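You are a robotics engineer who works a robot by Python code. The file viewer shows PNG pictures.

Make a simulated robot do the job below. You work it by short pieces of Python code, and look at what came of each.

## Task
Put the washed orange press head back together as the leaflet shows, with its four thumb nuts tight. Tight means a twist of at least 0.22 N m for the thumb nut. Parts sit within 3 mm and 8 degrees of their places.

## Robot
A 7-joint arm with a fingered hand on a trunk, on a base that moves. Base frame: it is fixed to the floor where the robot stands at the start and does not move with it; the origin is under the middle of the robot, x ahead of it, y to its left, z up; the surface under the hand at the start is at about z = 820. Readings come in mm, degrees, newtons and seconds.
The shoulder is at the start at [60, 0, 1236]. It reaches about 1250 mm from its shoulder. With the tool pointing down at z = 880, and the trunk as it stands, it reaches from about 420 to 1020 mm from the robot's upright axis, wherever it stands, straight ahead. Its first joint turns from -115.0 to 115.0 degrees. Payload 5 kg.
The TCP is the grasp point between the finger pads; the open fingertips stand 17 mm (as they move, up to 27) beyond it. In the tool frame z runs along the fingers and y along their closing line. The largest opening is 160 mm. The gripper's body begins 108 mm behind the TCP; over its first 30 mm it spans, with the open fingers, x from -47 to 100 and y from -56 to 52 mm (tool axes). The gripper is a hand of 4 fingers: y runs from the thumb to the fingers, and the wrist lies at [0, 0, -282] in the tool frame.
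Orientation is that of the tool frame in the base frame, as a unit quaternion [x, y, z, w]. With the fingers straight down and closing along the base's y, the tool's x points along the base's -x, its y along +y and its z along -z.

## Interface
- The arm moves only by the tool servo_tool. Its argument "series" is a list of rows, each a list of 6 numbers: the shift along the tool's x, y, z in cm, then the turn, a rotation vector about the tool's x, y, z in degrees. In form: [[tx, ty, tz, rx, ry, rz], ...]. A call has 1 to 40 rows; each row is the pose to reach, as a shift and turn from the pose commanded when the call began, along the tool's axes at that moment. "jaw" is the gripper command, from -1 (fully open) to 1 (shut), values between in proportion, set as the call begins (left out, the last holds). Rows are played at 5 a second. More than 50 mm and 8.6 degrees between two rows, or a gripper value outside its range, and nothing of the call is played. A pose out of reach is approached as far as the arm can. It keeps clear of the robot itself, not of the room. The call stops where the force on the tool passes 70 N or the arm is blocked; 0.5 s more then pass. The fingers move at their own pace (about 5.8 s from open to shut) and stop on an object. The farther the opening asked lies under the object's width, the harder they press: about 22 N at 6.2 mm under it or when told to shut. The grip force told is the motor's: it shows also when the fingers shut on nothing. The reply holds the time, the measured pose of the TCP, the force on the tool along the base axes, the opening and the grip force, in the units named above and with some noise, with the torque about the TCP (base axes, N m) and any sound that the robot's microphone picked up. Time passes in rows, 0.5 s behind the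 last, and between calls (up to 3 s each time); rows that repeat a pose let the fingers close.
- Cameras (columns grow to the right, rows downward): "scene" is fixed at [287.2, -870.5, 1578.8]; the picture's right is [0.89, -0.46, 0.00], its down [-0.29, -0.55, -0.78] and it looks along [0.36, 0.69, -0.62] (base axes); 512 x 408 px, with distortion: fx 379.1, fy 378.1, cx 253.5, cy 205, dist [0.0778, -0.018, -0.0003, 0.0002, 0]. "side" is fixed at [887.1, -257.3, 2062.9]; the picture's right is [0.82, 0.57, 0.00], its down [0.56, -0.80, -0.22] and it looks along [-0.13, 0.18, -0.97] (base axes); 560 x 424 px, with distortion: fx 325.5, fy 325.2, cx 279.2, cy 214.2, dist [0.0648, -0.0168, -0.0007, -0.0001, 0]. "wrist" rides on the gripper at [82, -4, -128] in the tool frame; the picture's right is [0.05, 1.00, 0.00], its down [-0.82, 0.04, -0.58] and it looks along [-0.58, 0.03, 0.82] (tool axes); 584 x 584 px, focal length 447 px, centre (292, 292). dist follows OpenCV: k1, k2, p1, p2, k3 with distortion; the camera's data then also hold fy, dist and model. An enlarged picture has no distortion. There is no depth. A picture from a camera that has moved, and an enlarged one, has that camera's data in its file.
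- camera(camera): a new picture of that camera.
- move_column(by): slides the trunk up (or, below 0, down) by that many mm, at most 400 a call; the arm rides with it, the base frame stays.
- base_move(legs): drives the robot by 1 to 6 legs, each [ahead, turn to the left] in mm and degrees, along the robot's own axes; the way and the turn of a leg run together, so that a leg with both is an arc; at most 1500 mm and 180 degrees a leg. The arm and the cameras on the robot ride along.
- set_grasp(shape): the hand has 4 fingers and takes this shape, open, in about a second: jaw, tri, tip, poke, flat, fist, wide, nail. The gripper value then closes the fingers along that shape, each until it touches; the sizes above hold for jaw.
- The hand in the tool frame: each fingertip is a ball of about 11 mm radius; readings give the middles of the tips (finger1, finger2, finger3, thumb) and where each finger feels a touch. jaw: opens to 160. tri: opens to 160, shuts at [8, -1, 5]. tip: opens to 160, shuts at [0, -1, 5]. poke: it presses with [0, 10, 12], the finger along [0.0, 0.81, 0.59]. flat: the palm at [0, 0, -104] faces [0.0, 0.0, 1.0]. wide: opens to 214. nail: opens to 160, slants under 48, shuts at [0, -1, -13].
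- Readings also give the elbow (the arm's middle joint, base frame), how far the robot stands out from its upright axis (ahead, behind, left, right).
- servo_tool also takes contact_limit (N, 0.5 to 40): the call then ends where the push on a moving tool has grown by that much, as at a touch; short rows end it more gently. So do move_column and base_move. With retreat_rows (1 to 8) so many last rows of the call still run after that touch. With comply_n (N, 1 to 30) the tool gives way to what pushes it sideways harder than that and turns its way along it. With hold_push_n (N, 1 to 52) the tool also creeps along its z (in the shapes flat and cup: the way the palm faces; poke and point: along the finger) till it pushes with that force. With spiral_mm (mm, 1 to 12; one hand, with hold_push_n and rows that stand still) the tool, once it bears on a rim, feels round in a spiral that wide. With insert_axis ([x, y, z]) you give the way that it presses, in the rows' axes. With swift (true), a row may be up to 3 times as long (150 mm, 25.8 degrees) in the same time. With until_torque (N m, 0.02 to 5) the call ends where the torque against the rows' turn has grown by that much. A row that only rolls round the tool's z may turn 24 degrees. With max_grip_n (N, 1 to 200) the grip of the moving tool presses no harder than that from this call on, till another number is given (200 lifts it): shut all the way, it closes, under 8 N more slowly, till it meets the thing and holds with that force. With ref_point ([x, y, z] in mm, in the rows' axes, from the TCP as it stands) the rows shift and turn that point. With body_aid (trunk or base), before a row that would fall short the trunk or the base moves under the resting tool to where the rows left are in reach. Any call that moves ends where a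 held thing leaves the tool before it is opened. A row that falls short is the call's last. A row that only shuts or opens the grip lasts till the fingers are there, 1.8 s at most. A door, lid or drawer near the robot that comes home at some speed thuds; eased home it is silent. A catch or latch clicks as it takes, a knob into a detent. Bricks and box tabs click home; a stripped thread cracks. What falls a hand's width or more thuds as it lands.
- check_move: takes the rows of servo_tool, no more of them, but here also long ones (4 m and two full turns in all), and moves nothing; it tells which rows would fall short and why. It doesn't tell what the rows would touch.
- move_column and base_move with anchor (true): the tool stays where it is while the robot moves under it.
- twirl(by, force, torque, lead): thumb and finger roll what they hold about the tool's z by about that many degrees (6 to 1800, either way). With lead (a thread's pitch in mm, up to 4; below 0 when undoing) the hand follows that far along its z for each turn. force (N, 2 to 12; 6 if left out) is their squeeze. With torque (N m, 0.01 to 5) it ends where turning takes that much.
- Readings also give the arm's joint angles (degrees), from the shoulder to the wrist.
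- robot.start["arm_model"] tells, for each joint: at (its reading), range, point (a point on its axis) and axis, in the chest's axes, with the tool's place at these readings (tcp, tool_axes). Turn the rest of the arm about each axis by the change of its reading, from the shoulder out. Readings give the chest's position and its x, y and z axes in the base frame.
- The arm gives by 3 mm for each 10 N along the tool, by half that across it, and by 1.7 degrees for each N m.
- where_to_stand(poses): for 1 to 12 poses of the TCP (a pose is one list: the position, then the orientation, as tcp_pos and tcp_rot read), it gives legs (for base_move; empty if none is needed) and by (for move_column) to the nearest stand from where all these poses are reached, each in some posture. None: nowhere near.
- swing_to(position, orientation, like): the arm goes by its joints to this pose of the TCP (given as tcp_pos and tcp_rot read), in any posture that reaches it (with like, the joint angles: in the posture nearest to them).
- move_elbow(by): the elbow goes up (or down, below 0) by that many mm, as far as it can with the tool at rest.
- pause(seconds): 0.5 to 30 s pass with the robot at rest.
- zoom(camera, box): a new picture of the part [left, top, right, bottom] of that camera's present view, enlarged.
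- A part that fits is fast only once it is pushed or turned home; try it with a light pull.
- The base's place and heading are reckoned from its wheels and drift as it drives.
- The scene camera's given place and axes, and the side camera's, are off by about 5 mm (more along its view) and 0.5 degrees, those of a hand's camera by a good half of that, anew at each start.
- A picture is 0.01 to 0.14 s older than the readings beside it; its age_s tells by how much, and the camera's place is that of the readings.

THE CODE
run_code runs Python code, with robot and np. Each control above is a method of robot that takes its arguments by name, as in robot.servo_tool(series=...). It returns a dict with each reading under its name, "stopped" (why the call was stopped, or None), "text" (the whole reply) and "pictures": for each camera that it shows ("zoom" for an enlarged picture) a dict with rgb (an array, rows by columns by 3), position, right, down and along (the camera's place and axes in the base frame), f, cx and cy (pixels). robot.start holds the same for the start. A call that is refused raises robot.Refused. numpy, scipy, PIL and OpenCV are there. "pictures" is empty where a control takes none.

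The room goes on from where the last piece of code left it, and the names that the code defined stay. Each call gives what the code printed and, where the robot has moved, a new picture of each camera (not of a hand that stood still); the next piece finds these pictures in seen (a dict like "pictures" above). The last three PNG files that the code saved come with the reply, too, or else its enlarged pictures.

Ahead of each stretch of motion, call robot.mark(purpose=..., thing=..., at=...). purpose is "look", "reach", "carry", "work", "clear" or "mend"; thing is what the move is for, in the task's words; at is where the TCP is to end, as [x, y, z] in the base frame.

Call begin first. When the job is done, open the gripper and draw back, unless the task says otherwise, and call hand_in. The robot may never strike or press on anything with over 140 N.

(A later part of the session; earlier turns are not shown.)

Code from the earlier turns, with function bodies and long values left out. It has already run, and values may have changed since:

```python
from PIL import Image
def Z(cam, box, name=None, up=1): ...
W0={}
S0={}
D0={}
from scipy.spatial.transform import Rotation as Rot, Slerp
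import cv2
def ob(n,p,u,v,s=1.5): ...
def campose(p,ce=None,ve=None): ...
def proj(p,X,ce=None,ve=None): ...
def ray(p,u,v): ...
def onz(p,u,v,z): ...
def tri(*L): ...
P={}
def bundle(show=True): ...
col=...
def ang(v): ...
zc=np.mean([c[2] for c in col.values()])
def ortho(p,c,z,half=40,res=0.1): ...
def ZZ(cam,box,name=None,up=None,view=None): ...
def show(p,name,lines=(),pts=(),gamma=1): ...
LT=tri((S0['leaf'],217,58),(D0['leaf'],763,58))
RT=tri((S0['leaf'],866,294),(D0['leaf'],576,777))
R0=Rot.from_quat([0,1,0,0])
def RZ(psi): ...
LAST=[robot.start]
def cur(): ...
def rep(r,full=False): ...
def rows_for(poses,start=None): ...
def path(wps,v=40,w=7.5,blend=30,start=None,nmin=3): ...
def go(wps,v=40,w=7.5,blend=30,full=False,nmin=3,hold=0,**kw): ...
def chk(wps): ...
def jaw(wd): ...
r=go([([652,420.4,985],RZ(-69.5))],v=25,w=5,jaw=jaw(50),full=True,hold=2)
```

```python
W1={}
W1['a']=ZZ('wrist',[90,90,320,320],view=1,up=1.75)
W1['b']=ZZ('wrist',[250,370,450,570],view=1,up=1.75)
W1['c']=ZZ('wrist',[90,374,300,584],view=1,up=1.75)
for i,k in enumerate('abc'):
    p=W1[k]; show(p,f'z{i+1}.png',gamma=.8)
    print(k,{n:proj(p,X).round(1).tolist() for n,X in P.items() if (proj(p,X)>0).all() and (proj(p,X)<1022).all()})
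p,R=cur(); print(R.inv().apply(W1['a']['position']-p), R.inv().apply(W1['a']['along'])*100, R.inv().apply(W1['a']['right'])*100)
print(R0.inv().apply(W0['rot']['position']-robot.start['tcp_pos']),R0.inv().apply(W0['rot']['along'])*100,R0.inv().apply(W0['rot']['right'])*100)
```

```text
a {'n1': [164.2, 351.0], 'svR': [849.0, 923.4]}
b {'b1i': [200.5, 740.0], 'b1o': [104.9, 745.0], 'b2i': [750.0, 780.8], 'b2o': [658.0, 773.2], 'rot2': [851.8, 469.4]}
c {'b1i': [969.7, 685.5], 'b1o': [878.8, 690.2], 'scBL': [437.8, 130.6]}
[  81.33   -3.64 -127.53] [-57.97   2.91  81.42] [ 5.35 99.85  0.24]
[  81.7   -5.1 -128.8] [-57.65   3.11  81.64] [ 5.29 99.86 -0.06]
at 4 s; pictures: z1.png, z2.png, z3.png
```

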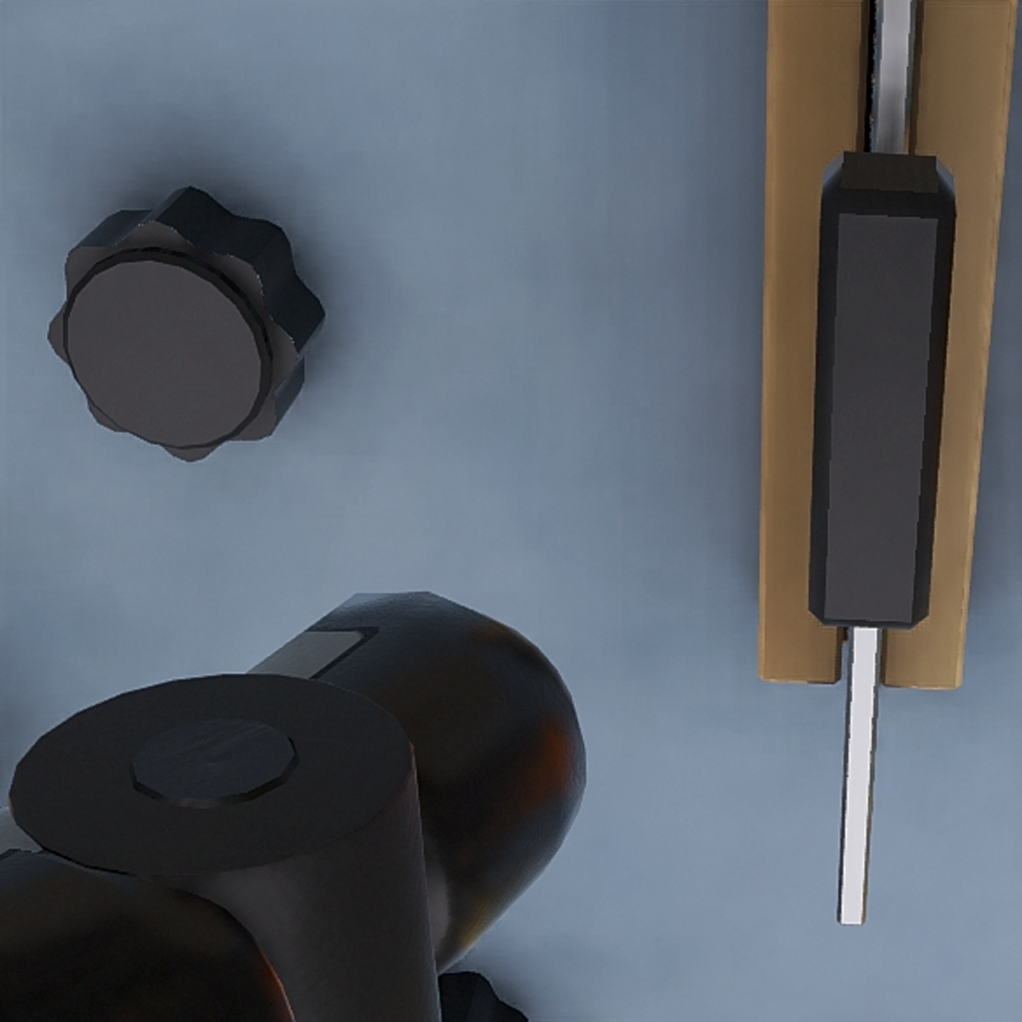

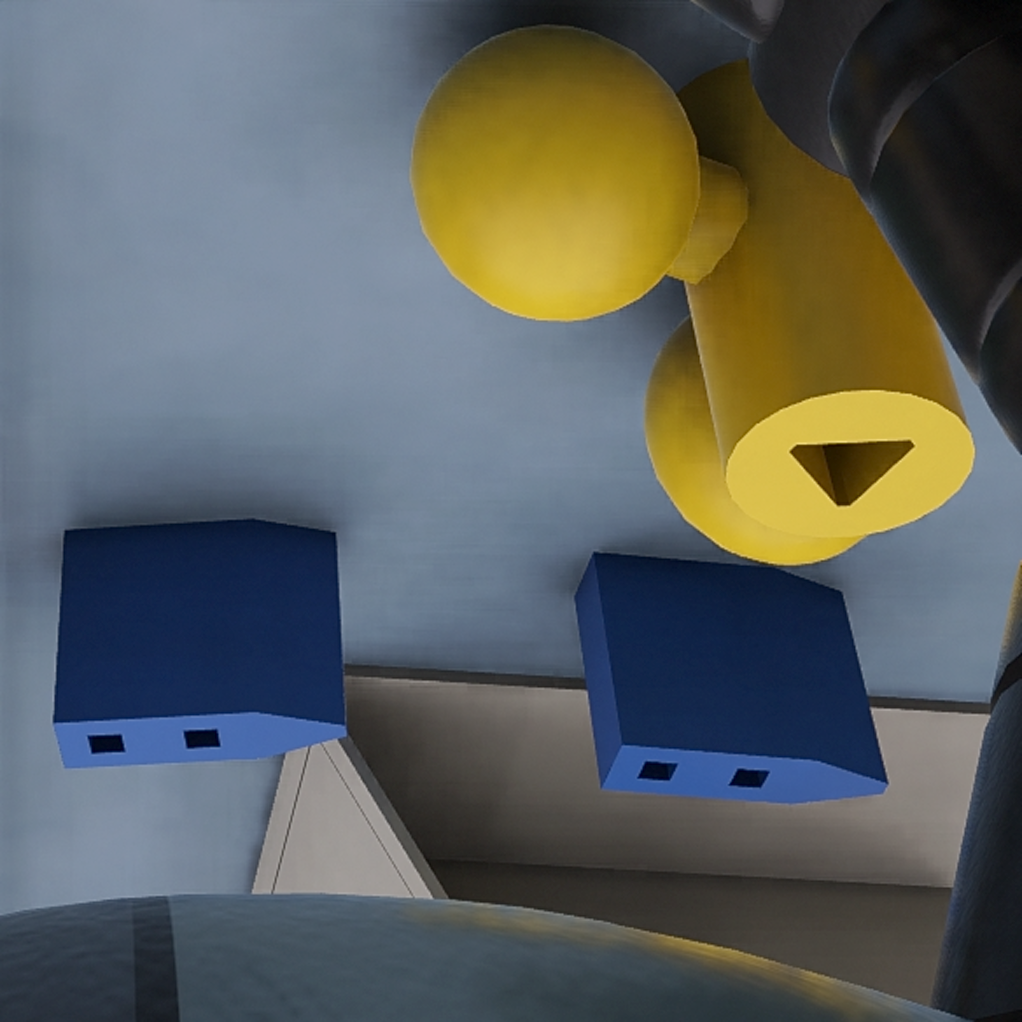

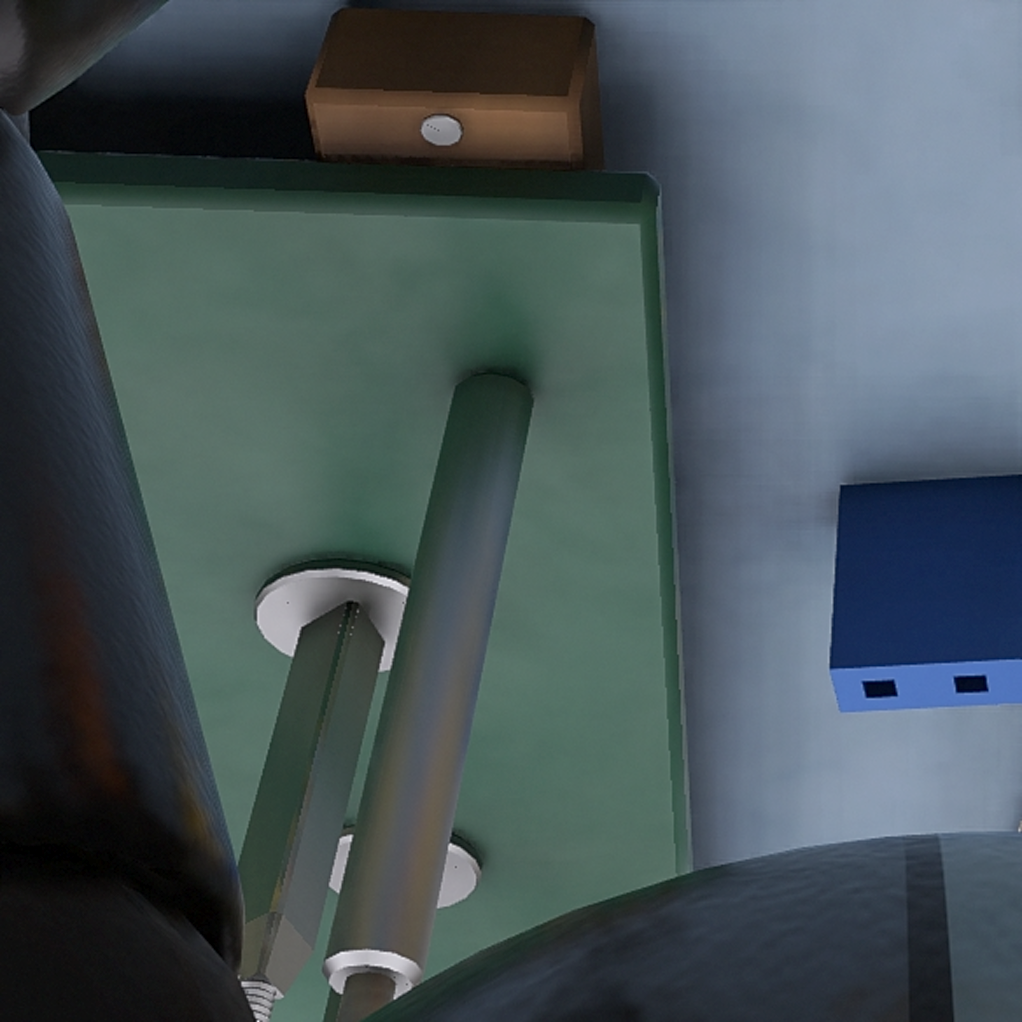

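```python
for t in [('n1',W1['a'],163.5,353,2),('svR',W1['a'],852,924,2),('b1i',W1['b'],202,739),('b1o',W1['b'],106,743.5),('b2o',W1['b'],657,770),('b2i',W1['b'],749,778),('rot2',W1['b'],850.5,466,2),('scBL',W1['c'],442,130)]: ob(*t)
bundle(['svL','svR','n1','sFL','sFR','postFL','postFR','b1o'])
HE=[]
def he_add(r):
    w=r['pictures'].get('wrist')
    if w is None: return
    R=Rot.from_quat(r['tcp_rot']); Rc=Rot.from_matrix(np.array([w['right'],w['down'],w['along']]).T)
    HE.append((R.inv().apply(w['position']-np.array(r['tcp_pos'])),R.inv()*Rc))
he_add(robot.start); he_add(r)
c=robot.camera(camera='wrist'); print(c.keys(), c['text'])
print((P['svL']+P['svR'])/2, onz(W1['a'],888,216,P['svL'][2]+18),onz(W1['a'],868,617,P['svL'][2]+18))
```

```text
{'scene': array([-0.36, -0.12, -3.91,  0.37, -0.02, -0.03]), 'side': array([0.65, 2.65, 3.41, 0.05, 0.2 , 0.14]), 'wrist': array([-0.43, -0.46, -1.74, -0.09,  0.2 ,  0.11])}
cost 13.257355423141274
b1o [787.74  58.36 863.94] [0.86 1.13 2.53]
n1 [565.72 363.83 839.95] [0.68 0.67 2.53]
postFL [453.1   31.04 974.74] [0.98 1.2  2.42]
postFR [ 547.93 -222.05  974.75] [1.28 1.64 2.42]
sFL [580.47  19.76 946.46] [0.85 1.15 2.45]
sFR [ 636.52 -130.08  946.49] [1.08 1.43 2.45]
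svL [624.29 494.56 891.56] [0.75 0.78 2.51]
svR [679.8  345.72 891.54] [0.58 0.65 2.49]
dict_keys(['stopped', 'text', 'taken', 'pictures']) taken
[652.04 420.14 891.55] [643.96 441.31 909.56] [659.88 398.86 909.56]
at 4 s; pictures: none, as the robot has not moved
```

```python
def he():
    return np.mean([h[0] for h in HE],0),Rot.concatenate([h[1] for h in HE]).mean()
def tcp_from(w):
    t,Q=he(); R=Rot.from_matrix(np.array([w['right'],w['down'],w['along']]).T)*Q.inv()
    return w['position']-R.apply(t),R
def cur():
    r=LAST[0]; w=r['pictures'].get('wrist')
    if w is None: w=robot.camera(camera='wrist')['pictures']['wrist']; r['pictures']['wrist']=w
    return tcp_from(w)
def rep(r,full=False):
    LAST[0]=r; he_add(r)
    p,R=cur(); e=(R*R0.inv()).as_euler('zyx',degrees=True)
    print('t',r['time'],'pos',p,'yaw,ty,tx',e,'F',r.get('mean force',r['ft_force']),'T',r['wrist_torque'],'w',r['gripper_width'],'g',r['grasp_force'],'stop',r['stopped'])
    if full: print(r['text']); return r
    for k in r:
        if k not in robot.start and k not in('pictures','mean force',"joints allow a turn about the tool's z of"): print('  ',k,r[k])
    return r
def grip(j,n=2,**kw):
    return rep(robot.servo_tool(series=[[0]*6]*n,jaw=j,**kw))
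go([([652.9,420.5,906],RZ(-69.5))],v=20,contact_limit=None) if False else None
r=go([([652.9,420.5,906],RZ(-69.5))],v=18)
r=grip(1,3,max_grip_n=18); print(r['text'])
```

```text
t 5.9 pos [651.98 420.5  907.67] yaw,ty,tx [-69.49  -0.34   0.1 ] F [-0.2, -0.8, 0.4] T [0.03, 0.02, 0.02] w 49.5 g 0.1 stop None
t 9.0 pos [652.22 420.48 907.73] yaw,ty,tx [-69.52  -0.38   0.15] F [0.09, 0.01, 0.07] T [0.01, -0.01, 0.0] w 8.9 g 15.9 stop None
   touch [[25.0, 7.6, 6.0], [0.6, 8.4, 5.9], [-24.6, 7.8, 6.1], [-0.6, -6.5, 4.2]]
time: 9.0
tcp_pos: [651.3, 420.3, 907.7]
tcp_rot: [0.57, 0.822, 0.003, 0.003]
ft_force: [0.7, 0.1, -0.7]
mean force: [0.09, 0.01, 0.07]
wrist_torque: [0.01, -0.01, 0.0]
gripper_width: 8.9
grasp_force: 15.9
shape: jaw
fingertips: [[30.1, 14.9, 5.6], [0.0, 16.7, 6.0], [-29.8, 15.1, 5.6], [-0.1, -15.6, 4.8]]
touch: [[25.0, 7.6, 6.0], [0.6, 8.4, 5.9], [-24.6, 7.8, 6.1], [-0.6, -6.5, 4.2]]
joint angles: [-42.0, 49.8, -9.4, 92.9, 11.6, 37.8, 6.3]
elbow: [371.2, 268.3, 1524.6]
joints allow a turn about the tool's z of: [200.0, -230.0]
trunk travel left (down, up): [-591.0, 399.0]
robot x, y, heading: [2.1, -2.1, -0.1]
stands out: [728.0, 310.0, 522.0, 350.0]
chest position: [0.0, -0.1, 1236.3]
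chest axes: [[1.0, 0.0, -0.0001], [0.0, 1.0, -0.0003], [0.0001, 0.0003, 1.0]]
at 9 s; pictures: scene, wrist, side
```

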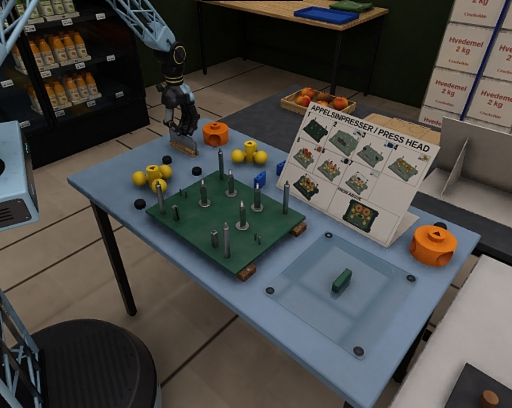

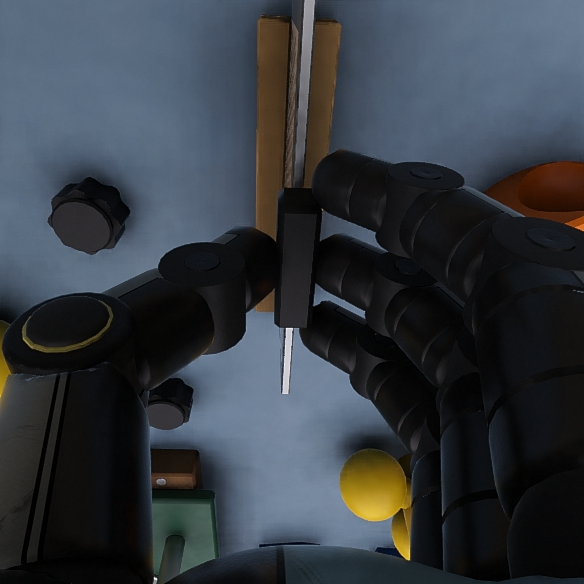

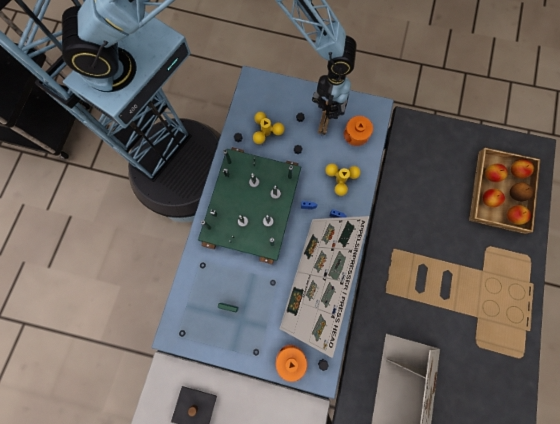

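```python
W2={'a':ZZ('wrist',[30,160,310,440],view=2,up=1.75),'b':ZZ('wrist',[120,420,260,560],view=2,up=1.75)}
robot.mark(purpose='carry',thing='sieve',at=[507.3,-92.9,936])
r=go([([652.2,420.5,945],RZ(-69.5))],v=12)
if not r['stopped'] and abs(r['ft_force'][2])<4:
    r=go([([640,380,1085],RZ(-69.5)),([507.3,-92.9,1085],RZ(-69.5)),([507.3,-92.9,1003],RZ(-69.5))],v=36,hold=2)
```

```text
t 10.8 pos [651.26 420.24 943.71] yaw,ty,tx [-69.5    0.28  -0.05] F [0.0, 0.2, -1.0] T [0.01, 0.01, -0.02] w 9.6 g 18.4 stop None
   touch [[25.0, 8.1, 5.8], [-0.2, 7.9, 5.7], [-24.9, 8.5, 4.4], [-0.2, -5.7, 4.3]]
t 16.1 pos [ 505.93  -93.42 1003.24] yaw,ty,tx [-69.55   0.13   0.07] F [-0.23, -0.16, -1.4] T [-0.02, -0.03, 0.0] w 8.6 g 18.0 stop None
   touch [[25.0, 7.9, 5.1], [-0.2, 7.5, 6.5], [-25.7, 9.0, 6.2], [-0.3, -6.1, 3.4]]
at 16 s; pictures: scene, wrist, side, 050_zoom.png, 051_zoom.png
```

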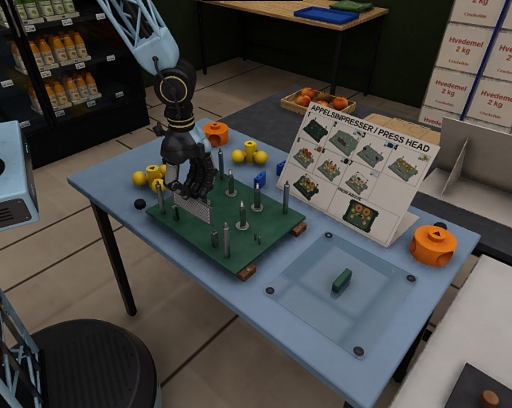

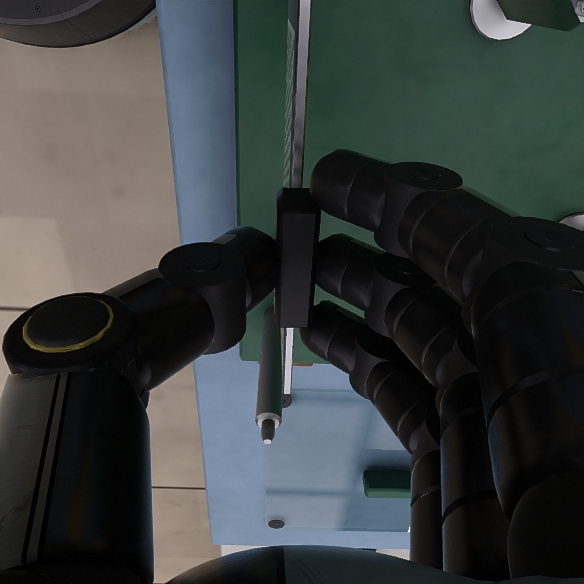

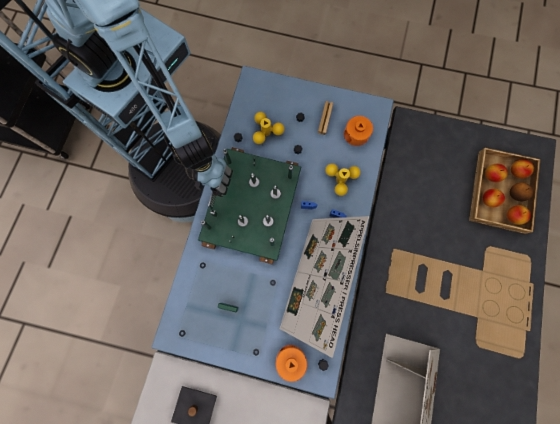

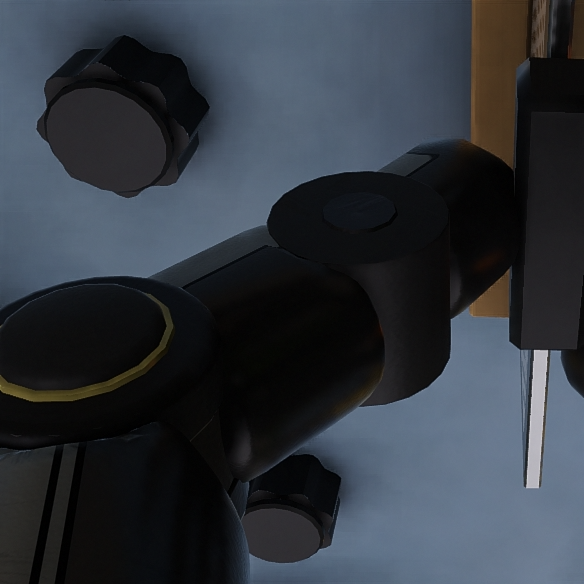

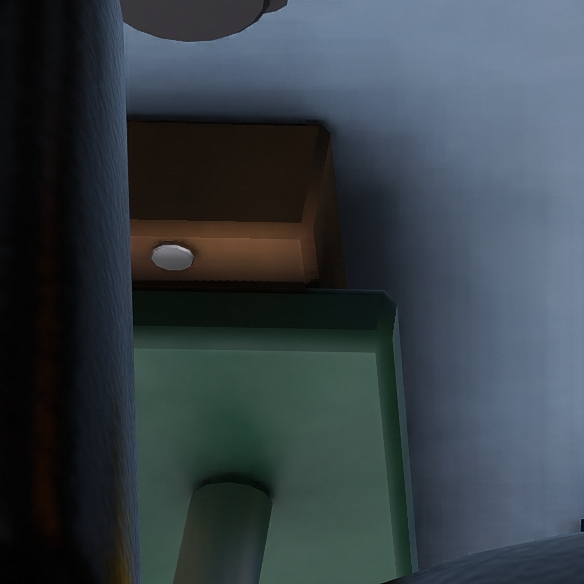

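```python
def vis(p): 
    h,w=p['rgb'].shape[:2]
    print({n:proj(p,X).round(1).tolist() for n,X in P.items() if (proj(p,X)>0).all() and (proj(p,X)<np.array([w,h])*p['up']).all()})
s=ZZ('scene',[160,183,240,247],'z1.png'); d=ZZ('side',[175,160,271,232],'z2.png'); w=ZZ('wrist',[180,280,440,540],view=3,up=1.75); show(w,'z3.png',gamma=.7); vis(w); vis(W2['a']); vis(W2['b'])
```

```text
{'cFL': [404.6, 477.0], 'cFR': [384.3, 960.1], 'pRi': [874.3, 285.6], 'pRo': [830.4, 356.2], 'postFR': [355.6, 640.8], 'scFR': [421.5, 326.2]}
{'n1': [194.4, 245.4], 'n2': [491.3, 933.7], 'svR': [924.3, 849.9]}
{'scBL': [309.9, 445.1]}
at 16 s; pictures: z1.png, z2.png, z3.png
```

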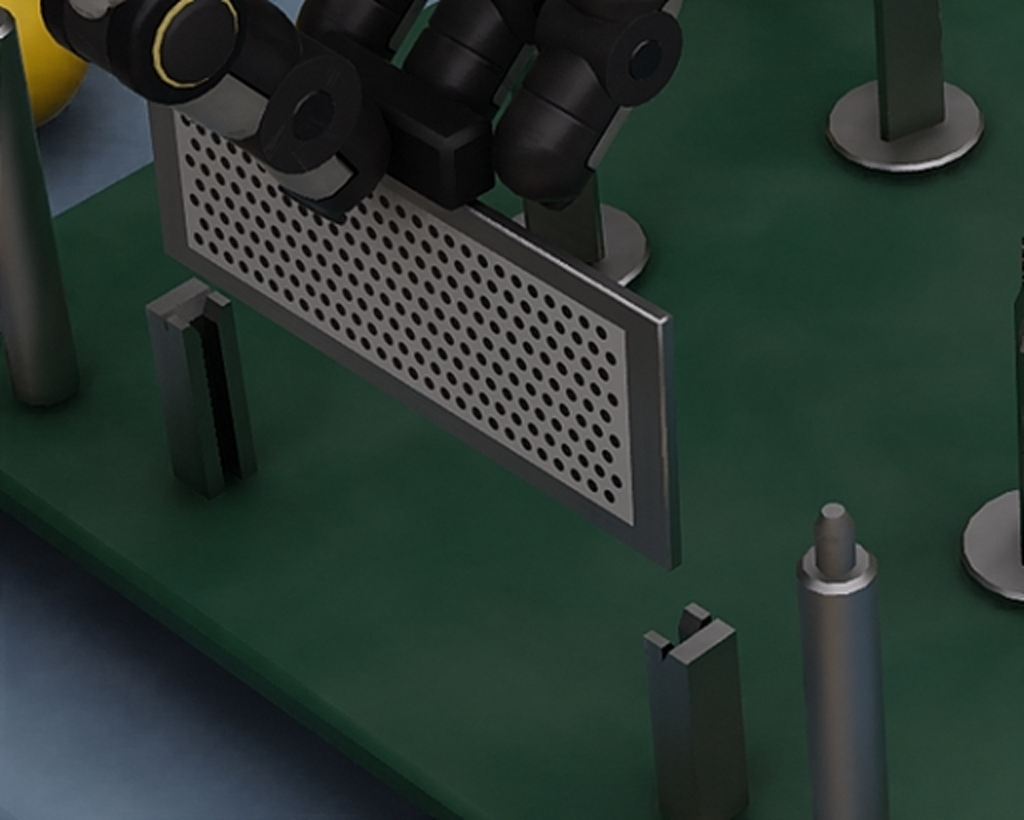

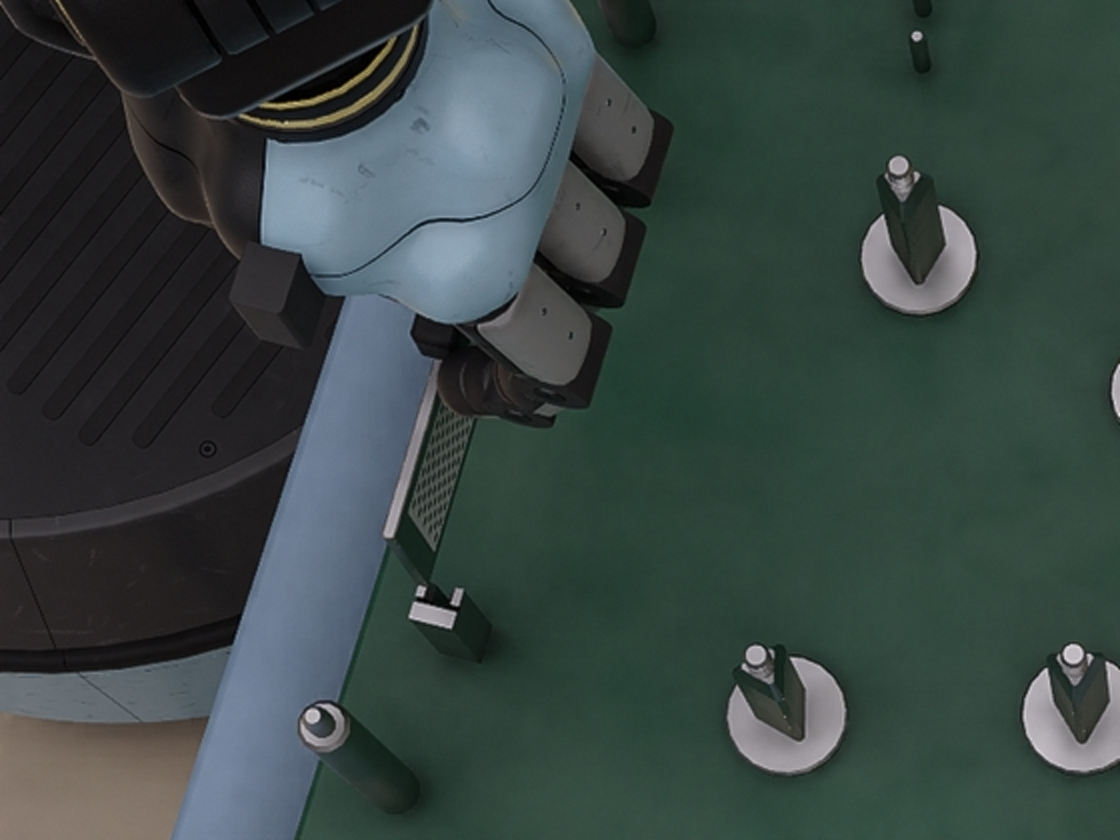

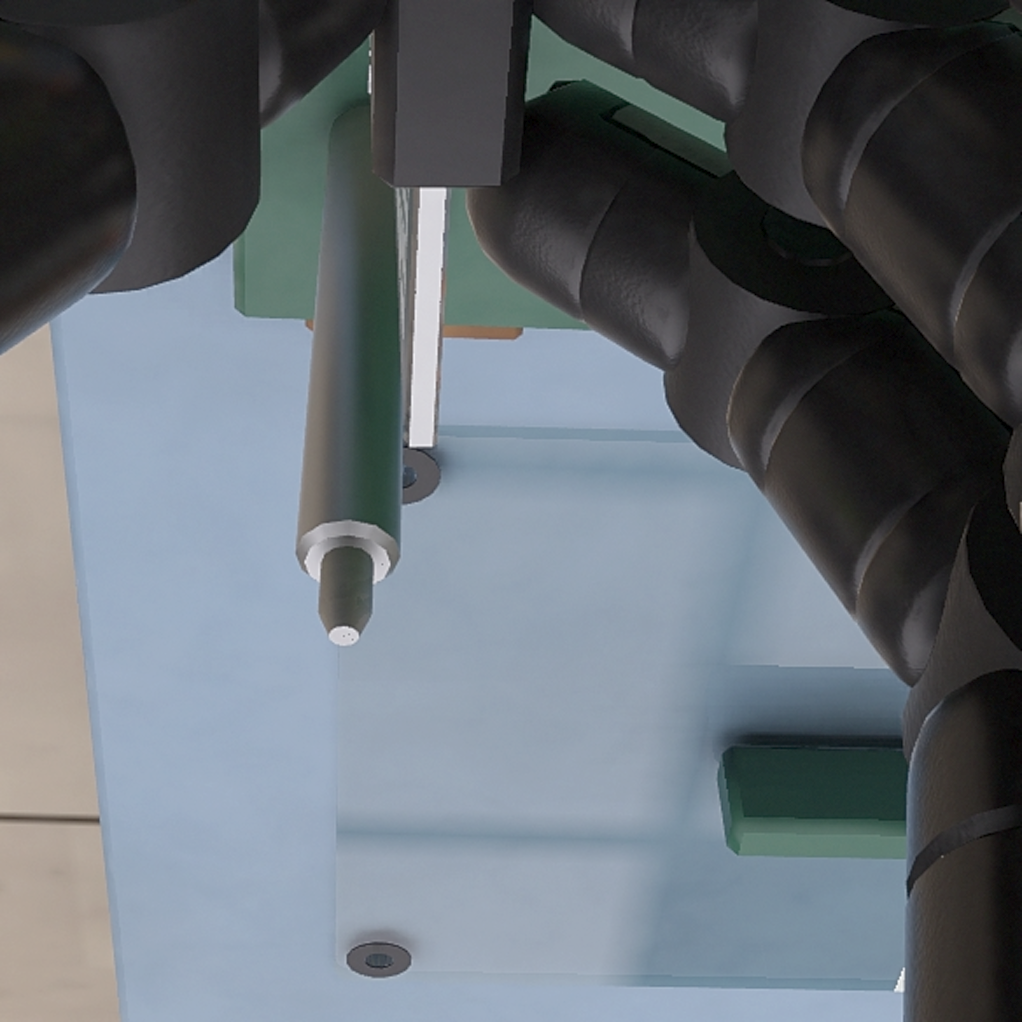

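```python
for t in [('postFR',w,343.5,635.5,2),('cFR',w,379,959,2),('n1',W2['a'],107*1.75,139*1.75,3),('n2',W2['a'],282*1.75,534*1.75,3),('scBL',W2['b'],173*1.75,257*1.75,3),
 ('t1',w,421,447,2),('t1',s,665,319),('t1',d,389,538)]: ob(*t)
bundle(['t1','postFR'])
fw=np.array([np.cos(np.radians(20.5)),np.sin(np.radians(20.5)),0]); lf=np.array([-fw[1],fw[0],0]); up=np.array([0,0,1.]); Mp=np.array([fw,lf,up])
gR=(tri((S0['pC'],240,255),(D0['pB'],213,210))+tri((S0['pC'],291,221),(D0['pB'],256,221)))/2
gL=(tri((S0['pA'],274,472),(D0['pA'],106,335))+tri((S0['pA'],321,445),(D0['pA'],148,344)))/2
gC=(gR+gL)/2; print(gC,ang(gL-gR))
bR=tri((s,681,564),(d,429,584))
print('top R',Mp@(P['t1']-gC),'bottom R back corner',Mp@(bR-gC))
print('bottom R front',Mp@(onz(s,671,571,bR[2])-gC),'bottom L front',Mp@(onz(s,164,252,bR[2])-gC))
print('tcp',Mp@(cur()[0]-gC))
```

```text
{'scene': array([-3.42,  0.43, -4.9 ,  0.36,  0.09,  0.06]), 'side': array([-0.3 ,  2.21,  3.  ,  0.04,  0.2 ,  0.3 ]), 'wrist': array([ 0.32, -0.52, -1.63, -0.09,  0.1 ,  0.22])}
cost 17.447215614772034
postFR [ 546.34 -221.88  974.47] [0.65 0.93 2.34]
t1 [ 535.56 -167.74  986.91] [0.61 0.85 2.35]
[506.08 -92.7  905.2 ] 110.36362347291521
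top R [  1.34 -80.61  81.7 ] bottom R back corner [  0.3  -79.53  17.54]
bottom R front [ -2.43 -79.92  17.54] bottom L front [-4.24 81.14 17.54]
tcp [-0.39 -0.62 98.03]
at 16 s; pictures: none, as the robot has not moved
```

```python
p,R=cur(); B=gC+Mp.T@np.array([-1.05,-0.3,18.3]); Bt=R.inv().apply(B-p)
Rn=Rot.from_rotvec(np.radians(-2.1*lf-0.6*fw))*R
def at(z): return np.array([gC[0],gC[1],z])-Rn.apply(Bt)
r=go([(at(912),Rn)],v=6,w=1)
print(Mp@(cur()[0]+cur()[1].apply(Bt)-gC))
r=go([(at(852),Rn)],v=5,contact_limit=6)
print(Mp@(cur()[0]+cur()[1].apply(Bt)-gC))
s=ZZ('scene',[160,188,240,252],'z1.png'); d=ZZ('side',[175,160,271,232],'z2.png')
```

```text
t 17.5 pos [505.21 -91.75 991.85] yaw,ty,tx [-69.45  -2.21   0.03] F [-0.1, 0.1, -1.1] T [-0.02, -0.02, 0.0] w 8.6 g 18.1 stop None
   touch [[25.5, 8.4, 6.2], [0.2, 7.6, 6.4], [-25.0, 9.1, 5.4], [-0.3, -5.6, 3.0]]
[1.89 0.32 6.95]
t 19.3 pos [506.64 -93.54 978.82] yaw,ty,tx [-69.64  -2.16   0.17] F [0.7, 1.0, -1.0] T [0.04, 0.05, -0.06] w 8.2 g 17.4 stop stopped in row 6: the force on the tool changed by as much as was asked; the commanded pose now lies on the row's line, as far along as the tool got
   touch [[25.7, 8.2, 5.8], [-0.4, 7.6, 6.0], [-24.3, 9.1, 5.8], [-0.2, -5.5, 3.7]]
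   stopped in row 6 the force on the tool changed by as much as was asked; the commanded pose now lies on the row's line, as far along as the tool got
[ 2.62 -1.65 -6.08]
at 19 s; pictures: scene, wrist, side, z1.png, z2.png
```

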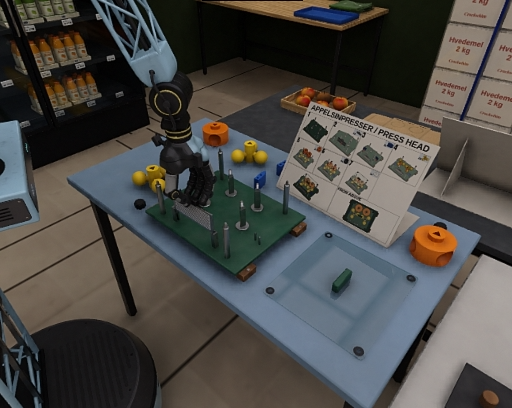

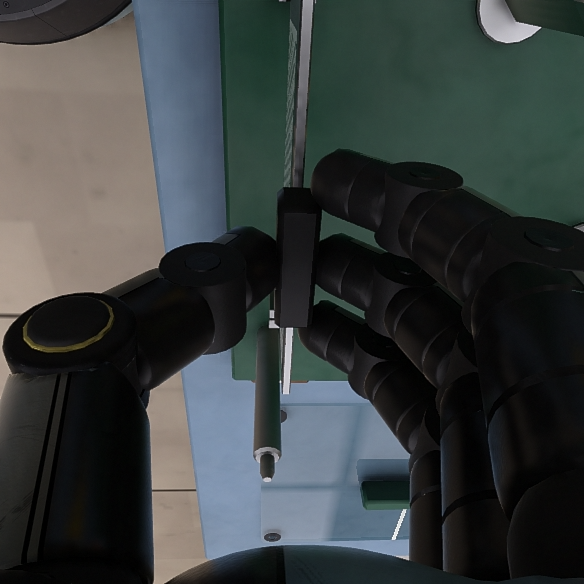

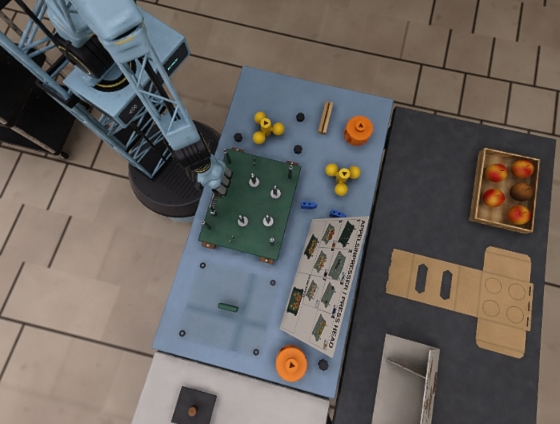

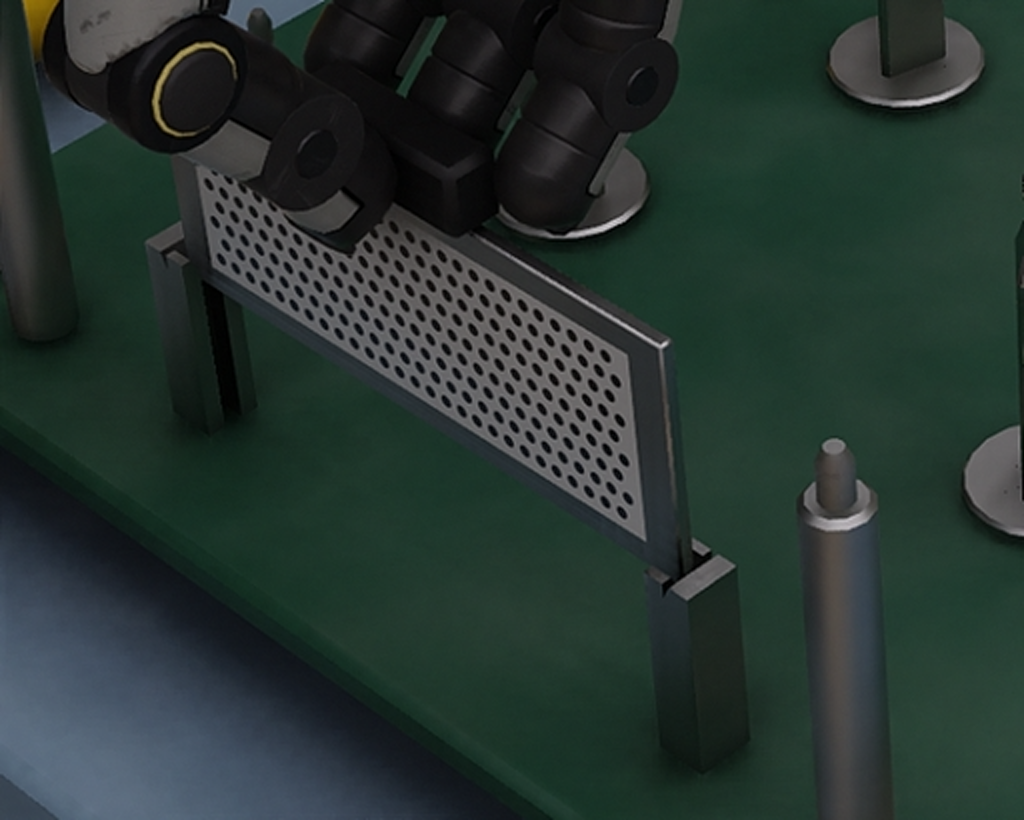

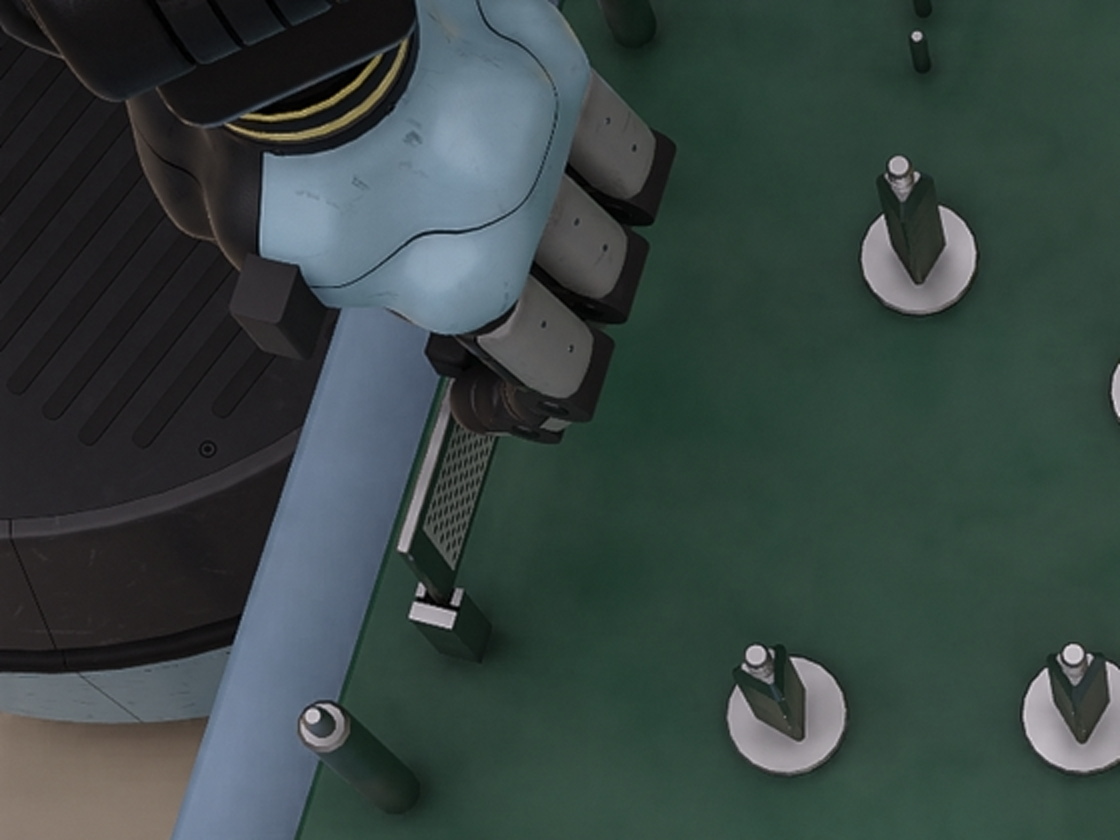

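```python
print(Mp@(tri((s,665,341),(d,403,552))-gC))
print(r['text'])
p,R=cur(); print(Mp@(p-gC), Mp@(at(852)-gC), np.degrees((Rn*R.inv()).as_rotvec()))
print(tcp_from(robot.camera(camera='wrist')['pictures']['wrist'])[0],p)
print(np.array([h[0] for h in HE]))
```

```text
[  0.62 -79.29  59.38]
time: 19.3
tcp_pos: [504.2, -92.2, 979.3]
tcp_rot: [0.571, 0.821, 0.013, 0.015]
ft_force: [0.7, 1.0, -1.0]
wrist_torque: [0.04, 0.05, -0.06]
gripper_width: 8.2
grasp_force: 17.4
shape: jaw
fingertips: [[30.1, 14.9, 5.6], [-0.6, 16.2, 5.6], [-29.5, 14.0, 5.5], [-0.1, -15.6, 4.8]]
touch: [[25.7, 8.2, 5.8], [-0.4, 7.6, 6.0], [-24.3, 9.1, 5.8], [-0.2, -5.5, 3.7]]
joint angles: [0.3, 24.1, -13.3, 135.6, 18.4, 19.5, -50.0]
elbow: [301.6, -11.3, 1675.6]
joints allow a turn about the tool's z of: [270.0, -200.0]
trunk travel left (down, up): [-591.0, 399.0]
robot x, y, heading: [2.1, -2.1, -0.1]
stands out: [580.0, 310.0, 350.0, 350.0]
chest position: [0.1, -0.4, 1236.6]
chest axes: [[1.0, -0.0001, -0.0002], [0.0001, 1.0, -0.0001], [0.0002, 0.0001, 1.0]]
stopped in row 6: the force on the tool changed by as much as was asked; the commanded pose now lies on the row's line, as far along as the tool got
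[ 0.24 -0.99 73.62] [-2.26  0.51 26.5 ] [0.07 0.12 0.1 ]
[506.64 -93.54 978.82] [506.64 -93.54 978.82]
[[  81.7   -5.1 -128.8]]
at 19 s; pictures: none, as the robot has not moved
```

```python
def he_add(r):
    if 'wrist' not in r['pictures']: r['pictures']['wrist']=robot.camera(camera='wrist')['pictures']['wrist']
    w=r['pictures']['wrist']
    R=Rot.from_quat(r['tcp_rot']); Rc=Rot.from_matrix(np.array([w['right'],w['down'],w['along']]).T)
    HE.append((R.inv().apply(w['position']-np.array(r['tcp_pos'])),R.inv()*Rc))
he_add({'tcp_pos':[653.3,421.1,984.4],'tcp_rot':[0.57,0.822,0,-0.002],'pictures':{'wrist':W1['a']}})
he_add({'tcp_pos':[651.3,420.3,907.7],'tcp_rot':[0.57,0.822,0.003,0.003],'pictures':{'wrist':W2['a']}})
he_add(r)
t,Q=he()
for h in HE: print(h[0],np.degrees((h[1]*Q.inv()).as_rotvec()))
p,R=cur(); print(p)
r=go([(p+[0,0,-47]-0.4*fw,R)],v=5,contact_limit=10)
s=ZZ('scene',[160,188,240,252],'z1.png'); d=ZZ('side',[175,160,271,232],'z2.png')
```

```text
[  81.7   -5.1 -128.8] [-0.09  0.04 -0.  ]
[  81.33   -3.64 -127.53] [ 0.08 -0.18 -0.04]
[  81.34   -3.96 -128.96] [-0.02  0.13  0.04]
[  79.67   -3.03 -128.2 ] [0.03 0.01 0.  ]
[505.45 -93.15 979.16]
t 22.0 pos [504.27 -92.77 933.48] yaw,ty,tx [-69.63  -2.25   0.21] F [1.4, -1.0, 5.4] T [0.11, 0.01, -0.07] w 9.2 g 17.9 stop None
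   touch [[25.7, 7.9, 5.1], [0.1, 7.3, 6.0], [-23.4, 8.2, 5.2], [-0.4, -6.7, 4.1]]
at 22 s; pictures: scene, wrist, side, z1.png, z2.png
```

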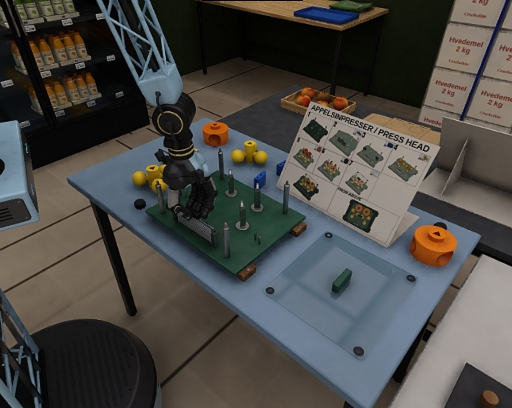

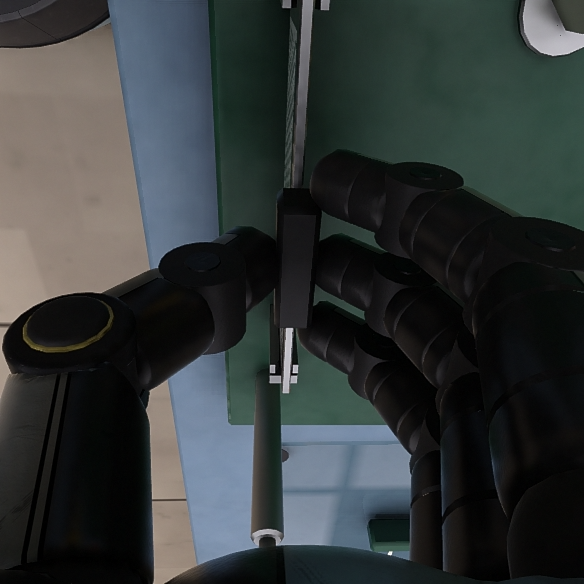

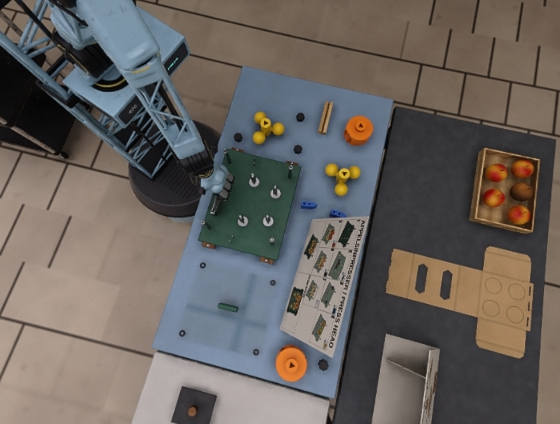

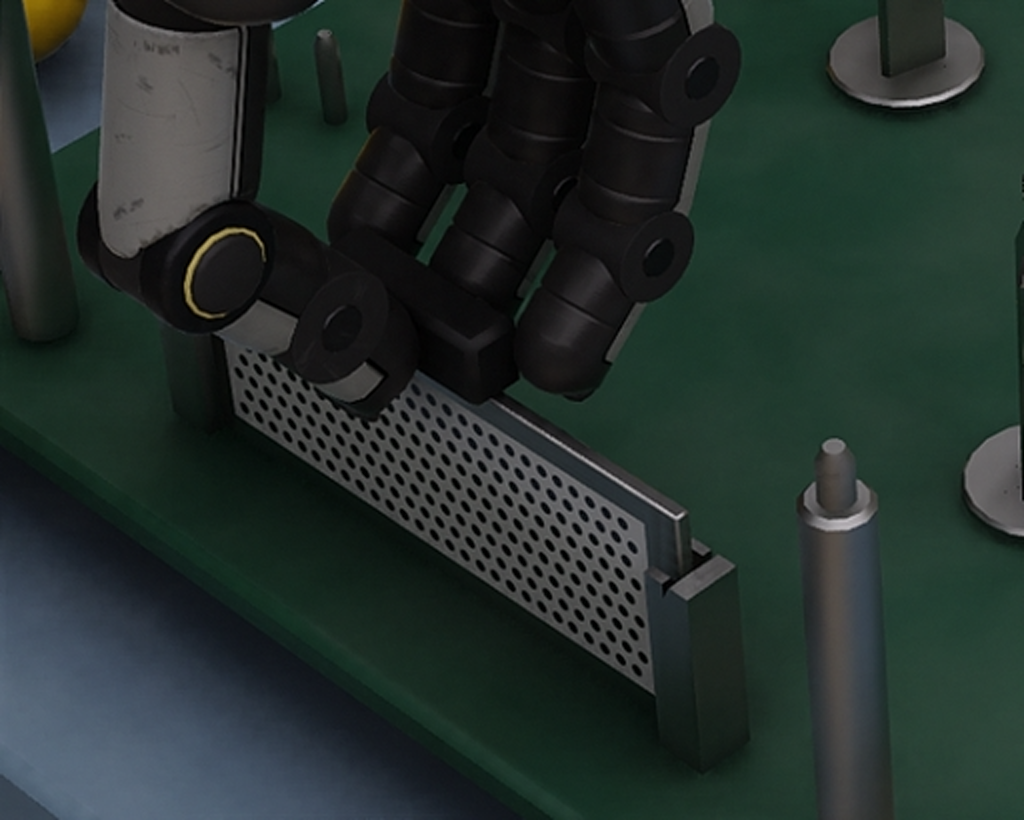

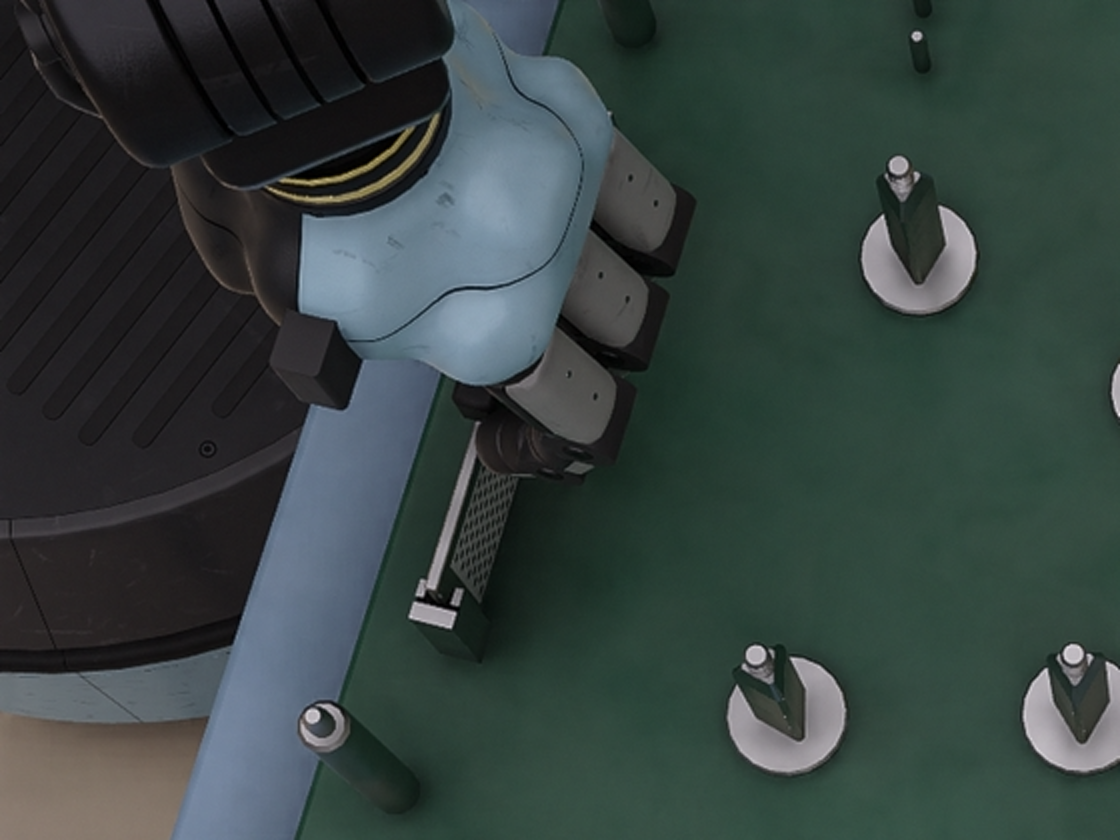

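```python
print(tri((s,681,514),(d,432,588)))
def ontool(pic,u,v,axis,val,pose=None):
    p,R=pose or cur(); c,dd=ray(pic,u,v); c=R.inv().apply(c-p); dd=R.inv().apply(dd); return c+dd*(val-c[axis])/dd[axis]
print(ontool(s,657,258,0,-42),ontool(s,702,74,0,-42),ontool(s,342,328,0,-12),ontool(s,228,273,0,-14))
robot.mark(purpose='clear',thing='sieve',at=[520,-85,1040])
r=grip(jaw(42),4)
r=go([([504.3,-92.8,985],None),([520,-85,1040],RZ(-69.5))],v=28)
robot.mark(purpose='reach',thing='blue stripper',at=[800,66,860])
r=rep(robot.set_grasp(shape='tip'),True)
s=ZZ('scene',[140,120,290,240]);show(s,'z1.png',gamma=.7); d=ZZ('side',[160,120,300,225]);show(d,'z2.png',gamma=.7)
```

```text
[ 534.25 -167.07  918.89]
[-42.    34.38 -11.55] [-42.    52.47 -49.45] [-12.   -25.49 -15.42] [-14.   -50.56 -47.57]
t 25.1 pos [504.54 -92.75 933.99] yaw,ty,tx [-69.49  -2.26   0.11] F [0.23, -0.12, 0.31] T [-0.02, -0.01, 0.01] w 42.3 g 0.1 stop None
t 26.8 pos [ 519.04  -84.87 1039.65] yaw,ty,tx [-69.56  -0.44   0.31] F [-1.0, 0.2, -0.3] T [-0.03, 0.01, 0.04] w 42.5 g 0.1 stop None
t 27.7 pos [ 518.69  -84.71 1039.62] yaw,ty,tx [-69.54  -0.45   0.31] F [-0.2, -0.6, 0.4] T [0.0, 0.02, 0.01] w 159.5 g 0.0 stop None
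time: 27.7
tcp_pos: [518.7, -84.5, 1039.4]
tcp_rot: [0.57, 0.821, 0.004, 0.002]
ft_force: [-0.2, -0.6, 0.4]
wrist_torque: [0.0, 0.02, 0.01]
gripper_width: 159.5
grasp_force: 0.0
shape: tip
fingertips: [[30.1, 119.7, -11.2], [-0.4, 89.4, 7.1], [-29.4, 120.3, -11.3], [-0.2, -88.1, 5.6]]
joint angles: [-5.1, 18.9, -17.7, 131.7, 11.8, 30.5, -42.4]
elbow: [261.4, 5.1, 1696.1]
trunk travel left (down, up): [-591.0, 399.0]
robot x, y, heading: [2.1, -2.1, -0.1]
stands out: [660.0, 310.0, 350.0, 350.0]
chest position: [-0.1, -0.4, 1236.6]
chest axes: [[1.0, 0.0, 0.0], [0.0, 1.0, -0.0001], [0.0, 0.0001, 1.0]]
at 28 s; pictures: scene, wrist, side, z1.png, z2.png
```

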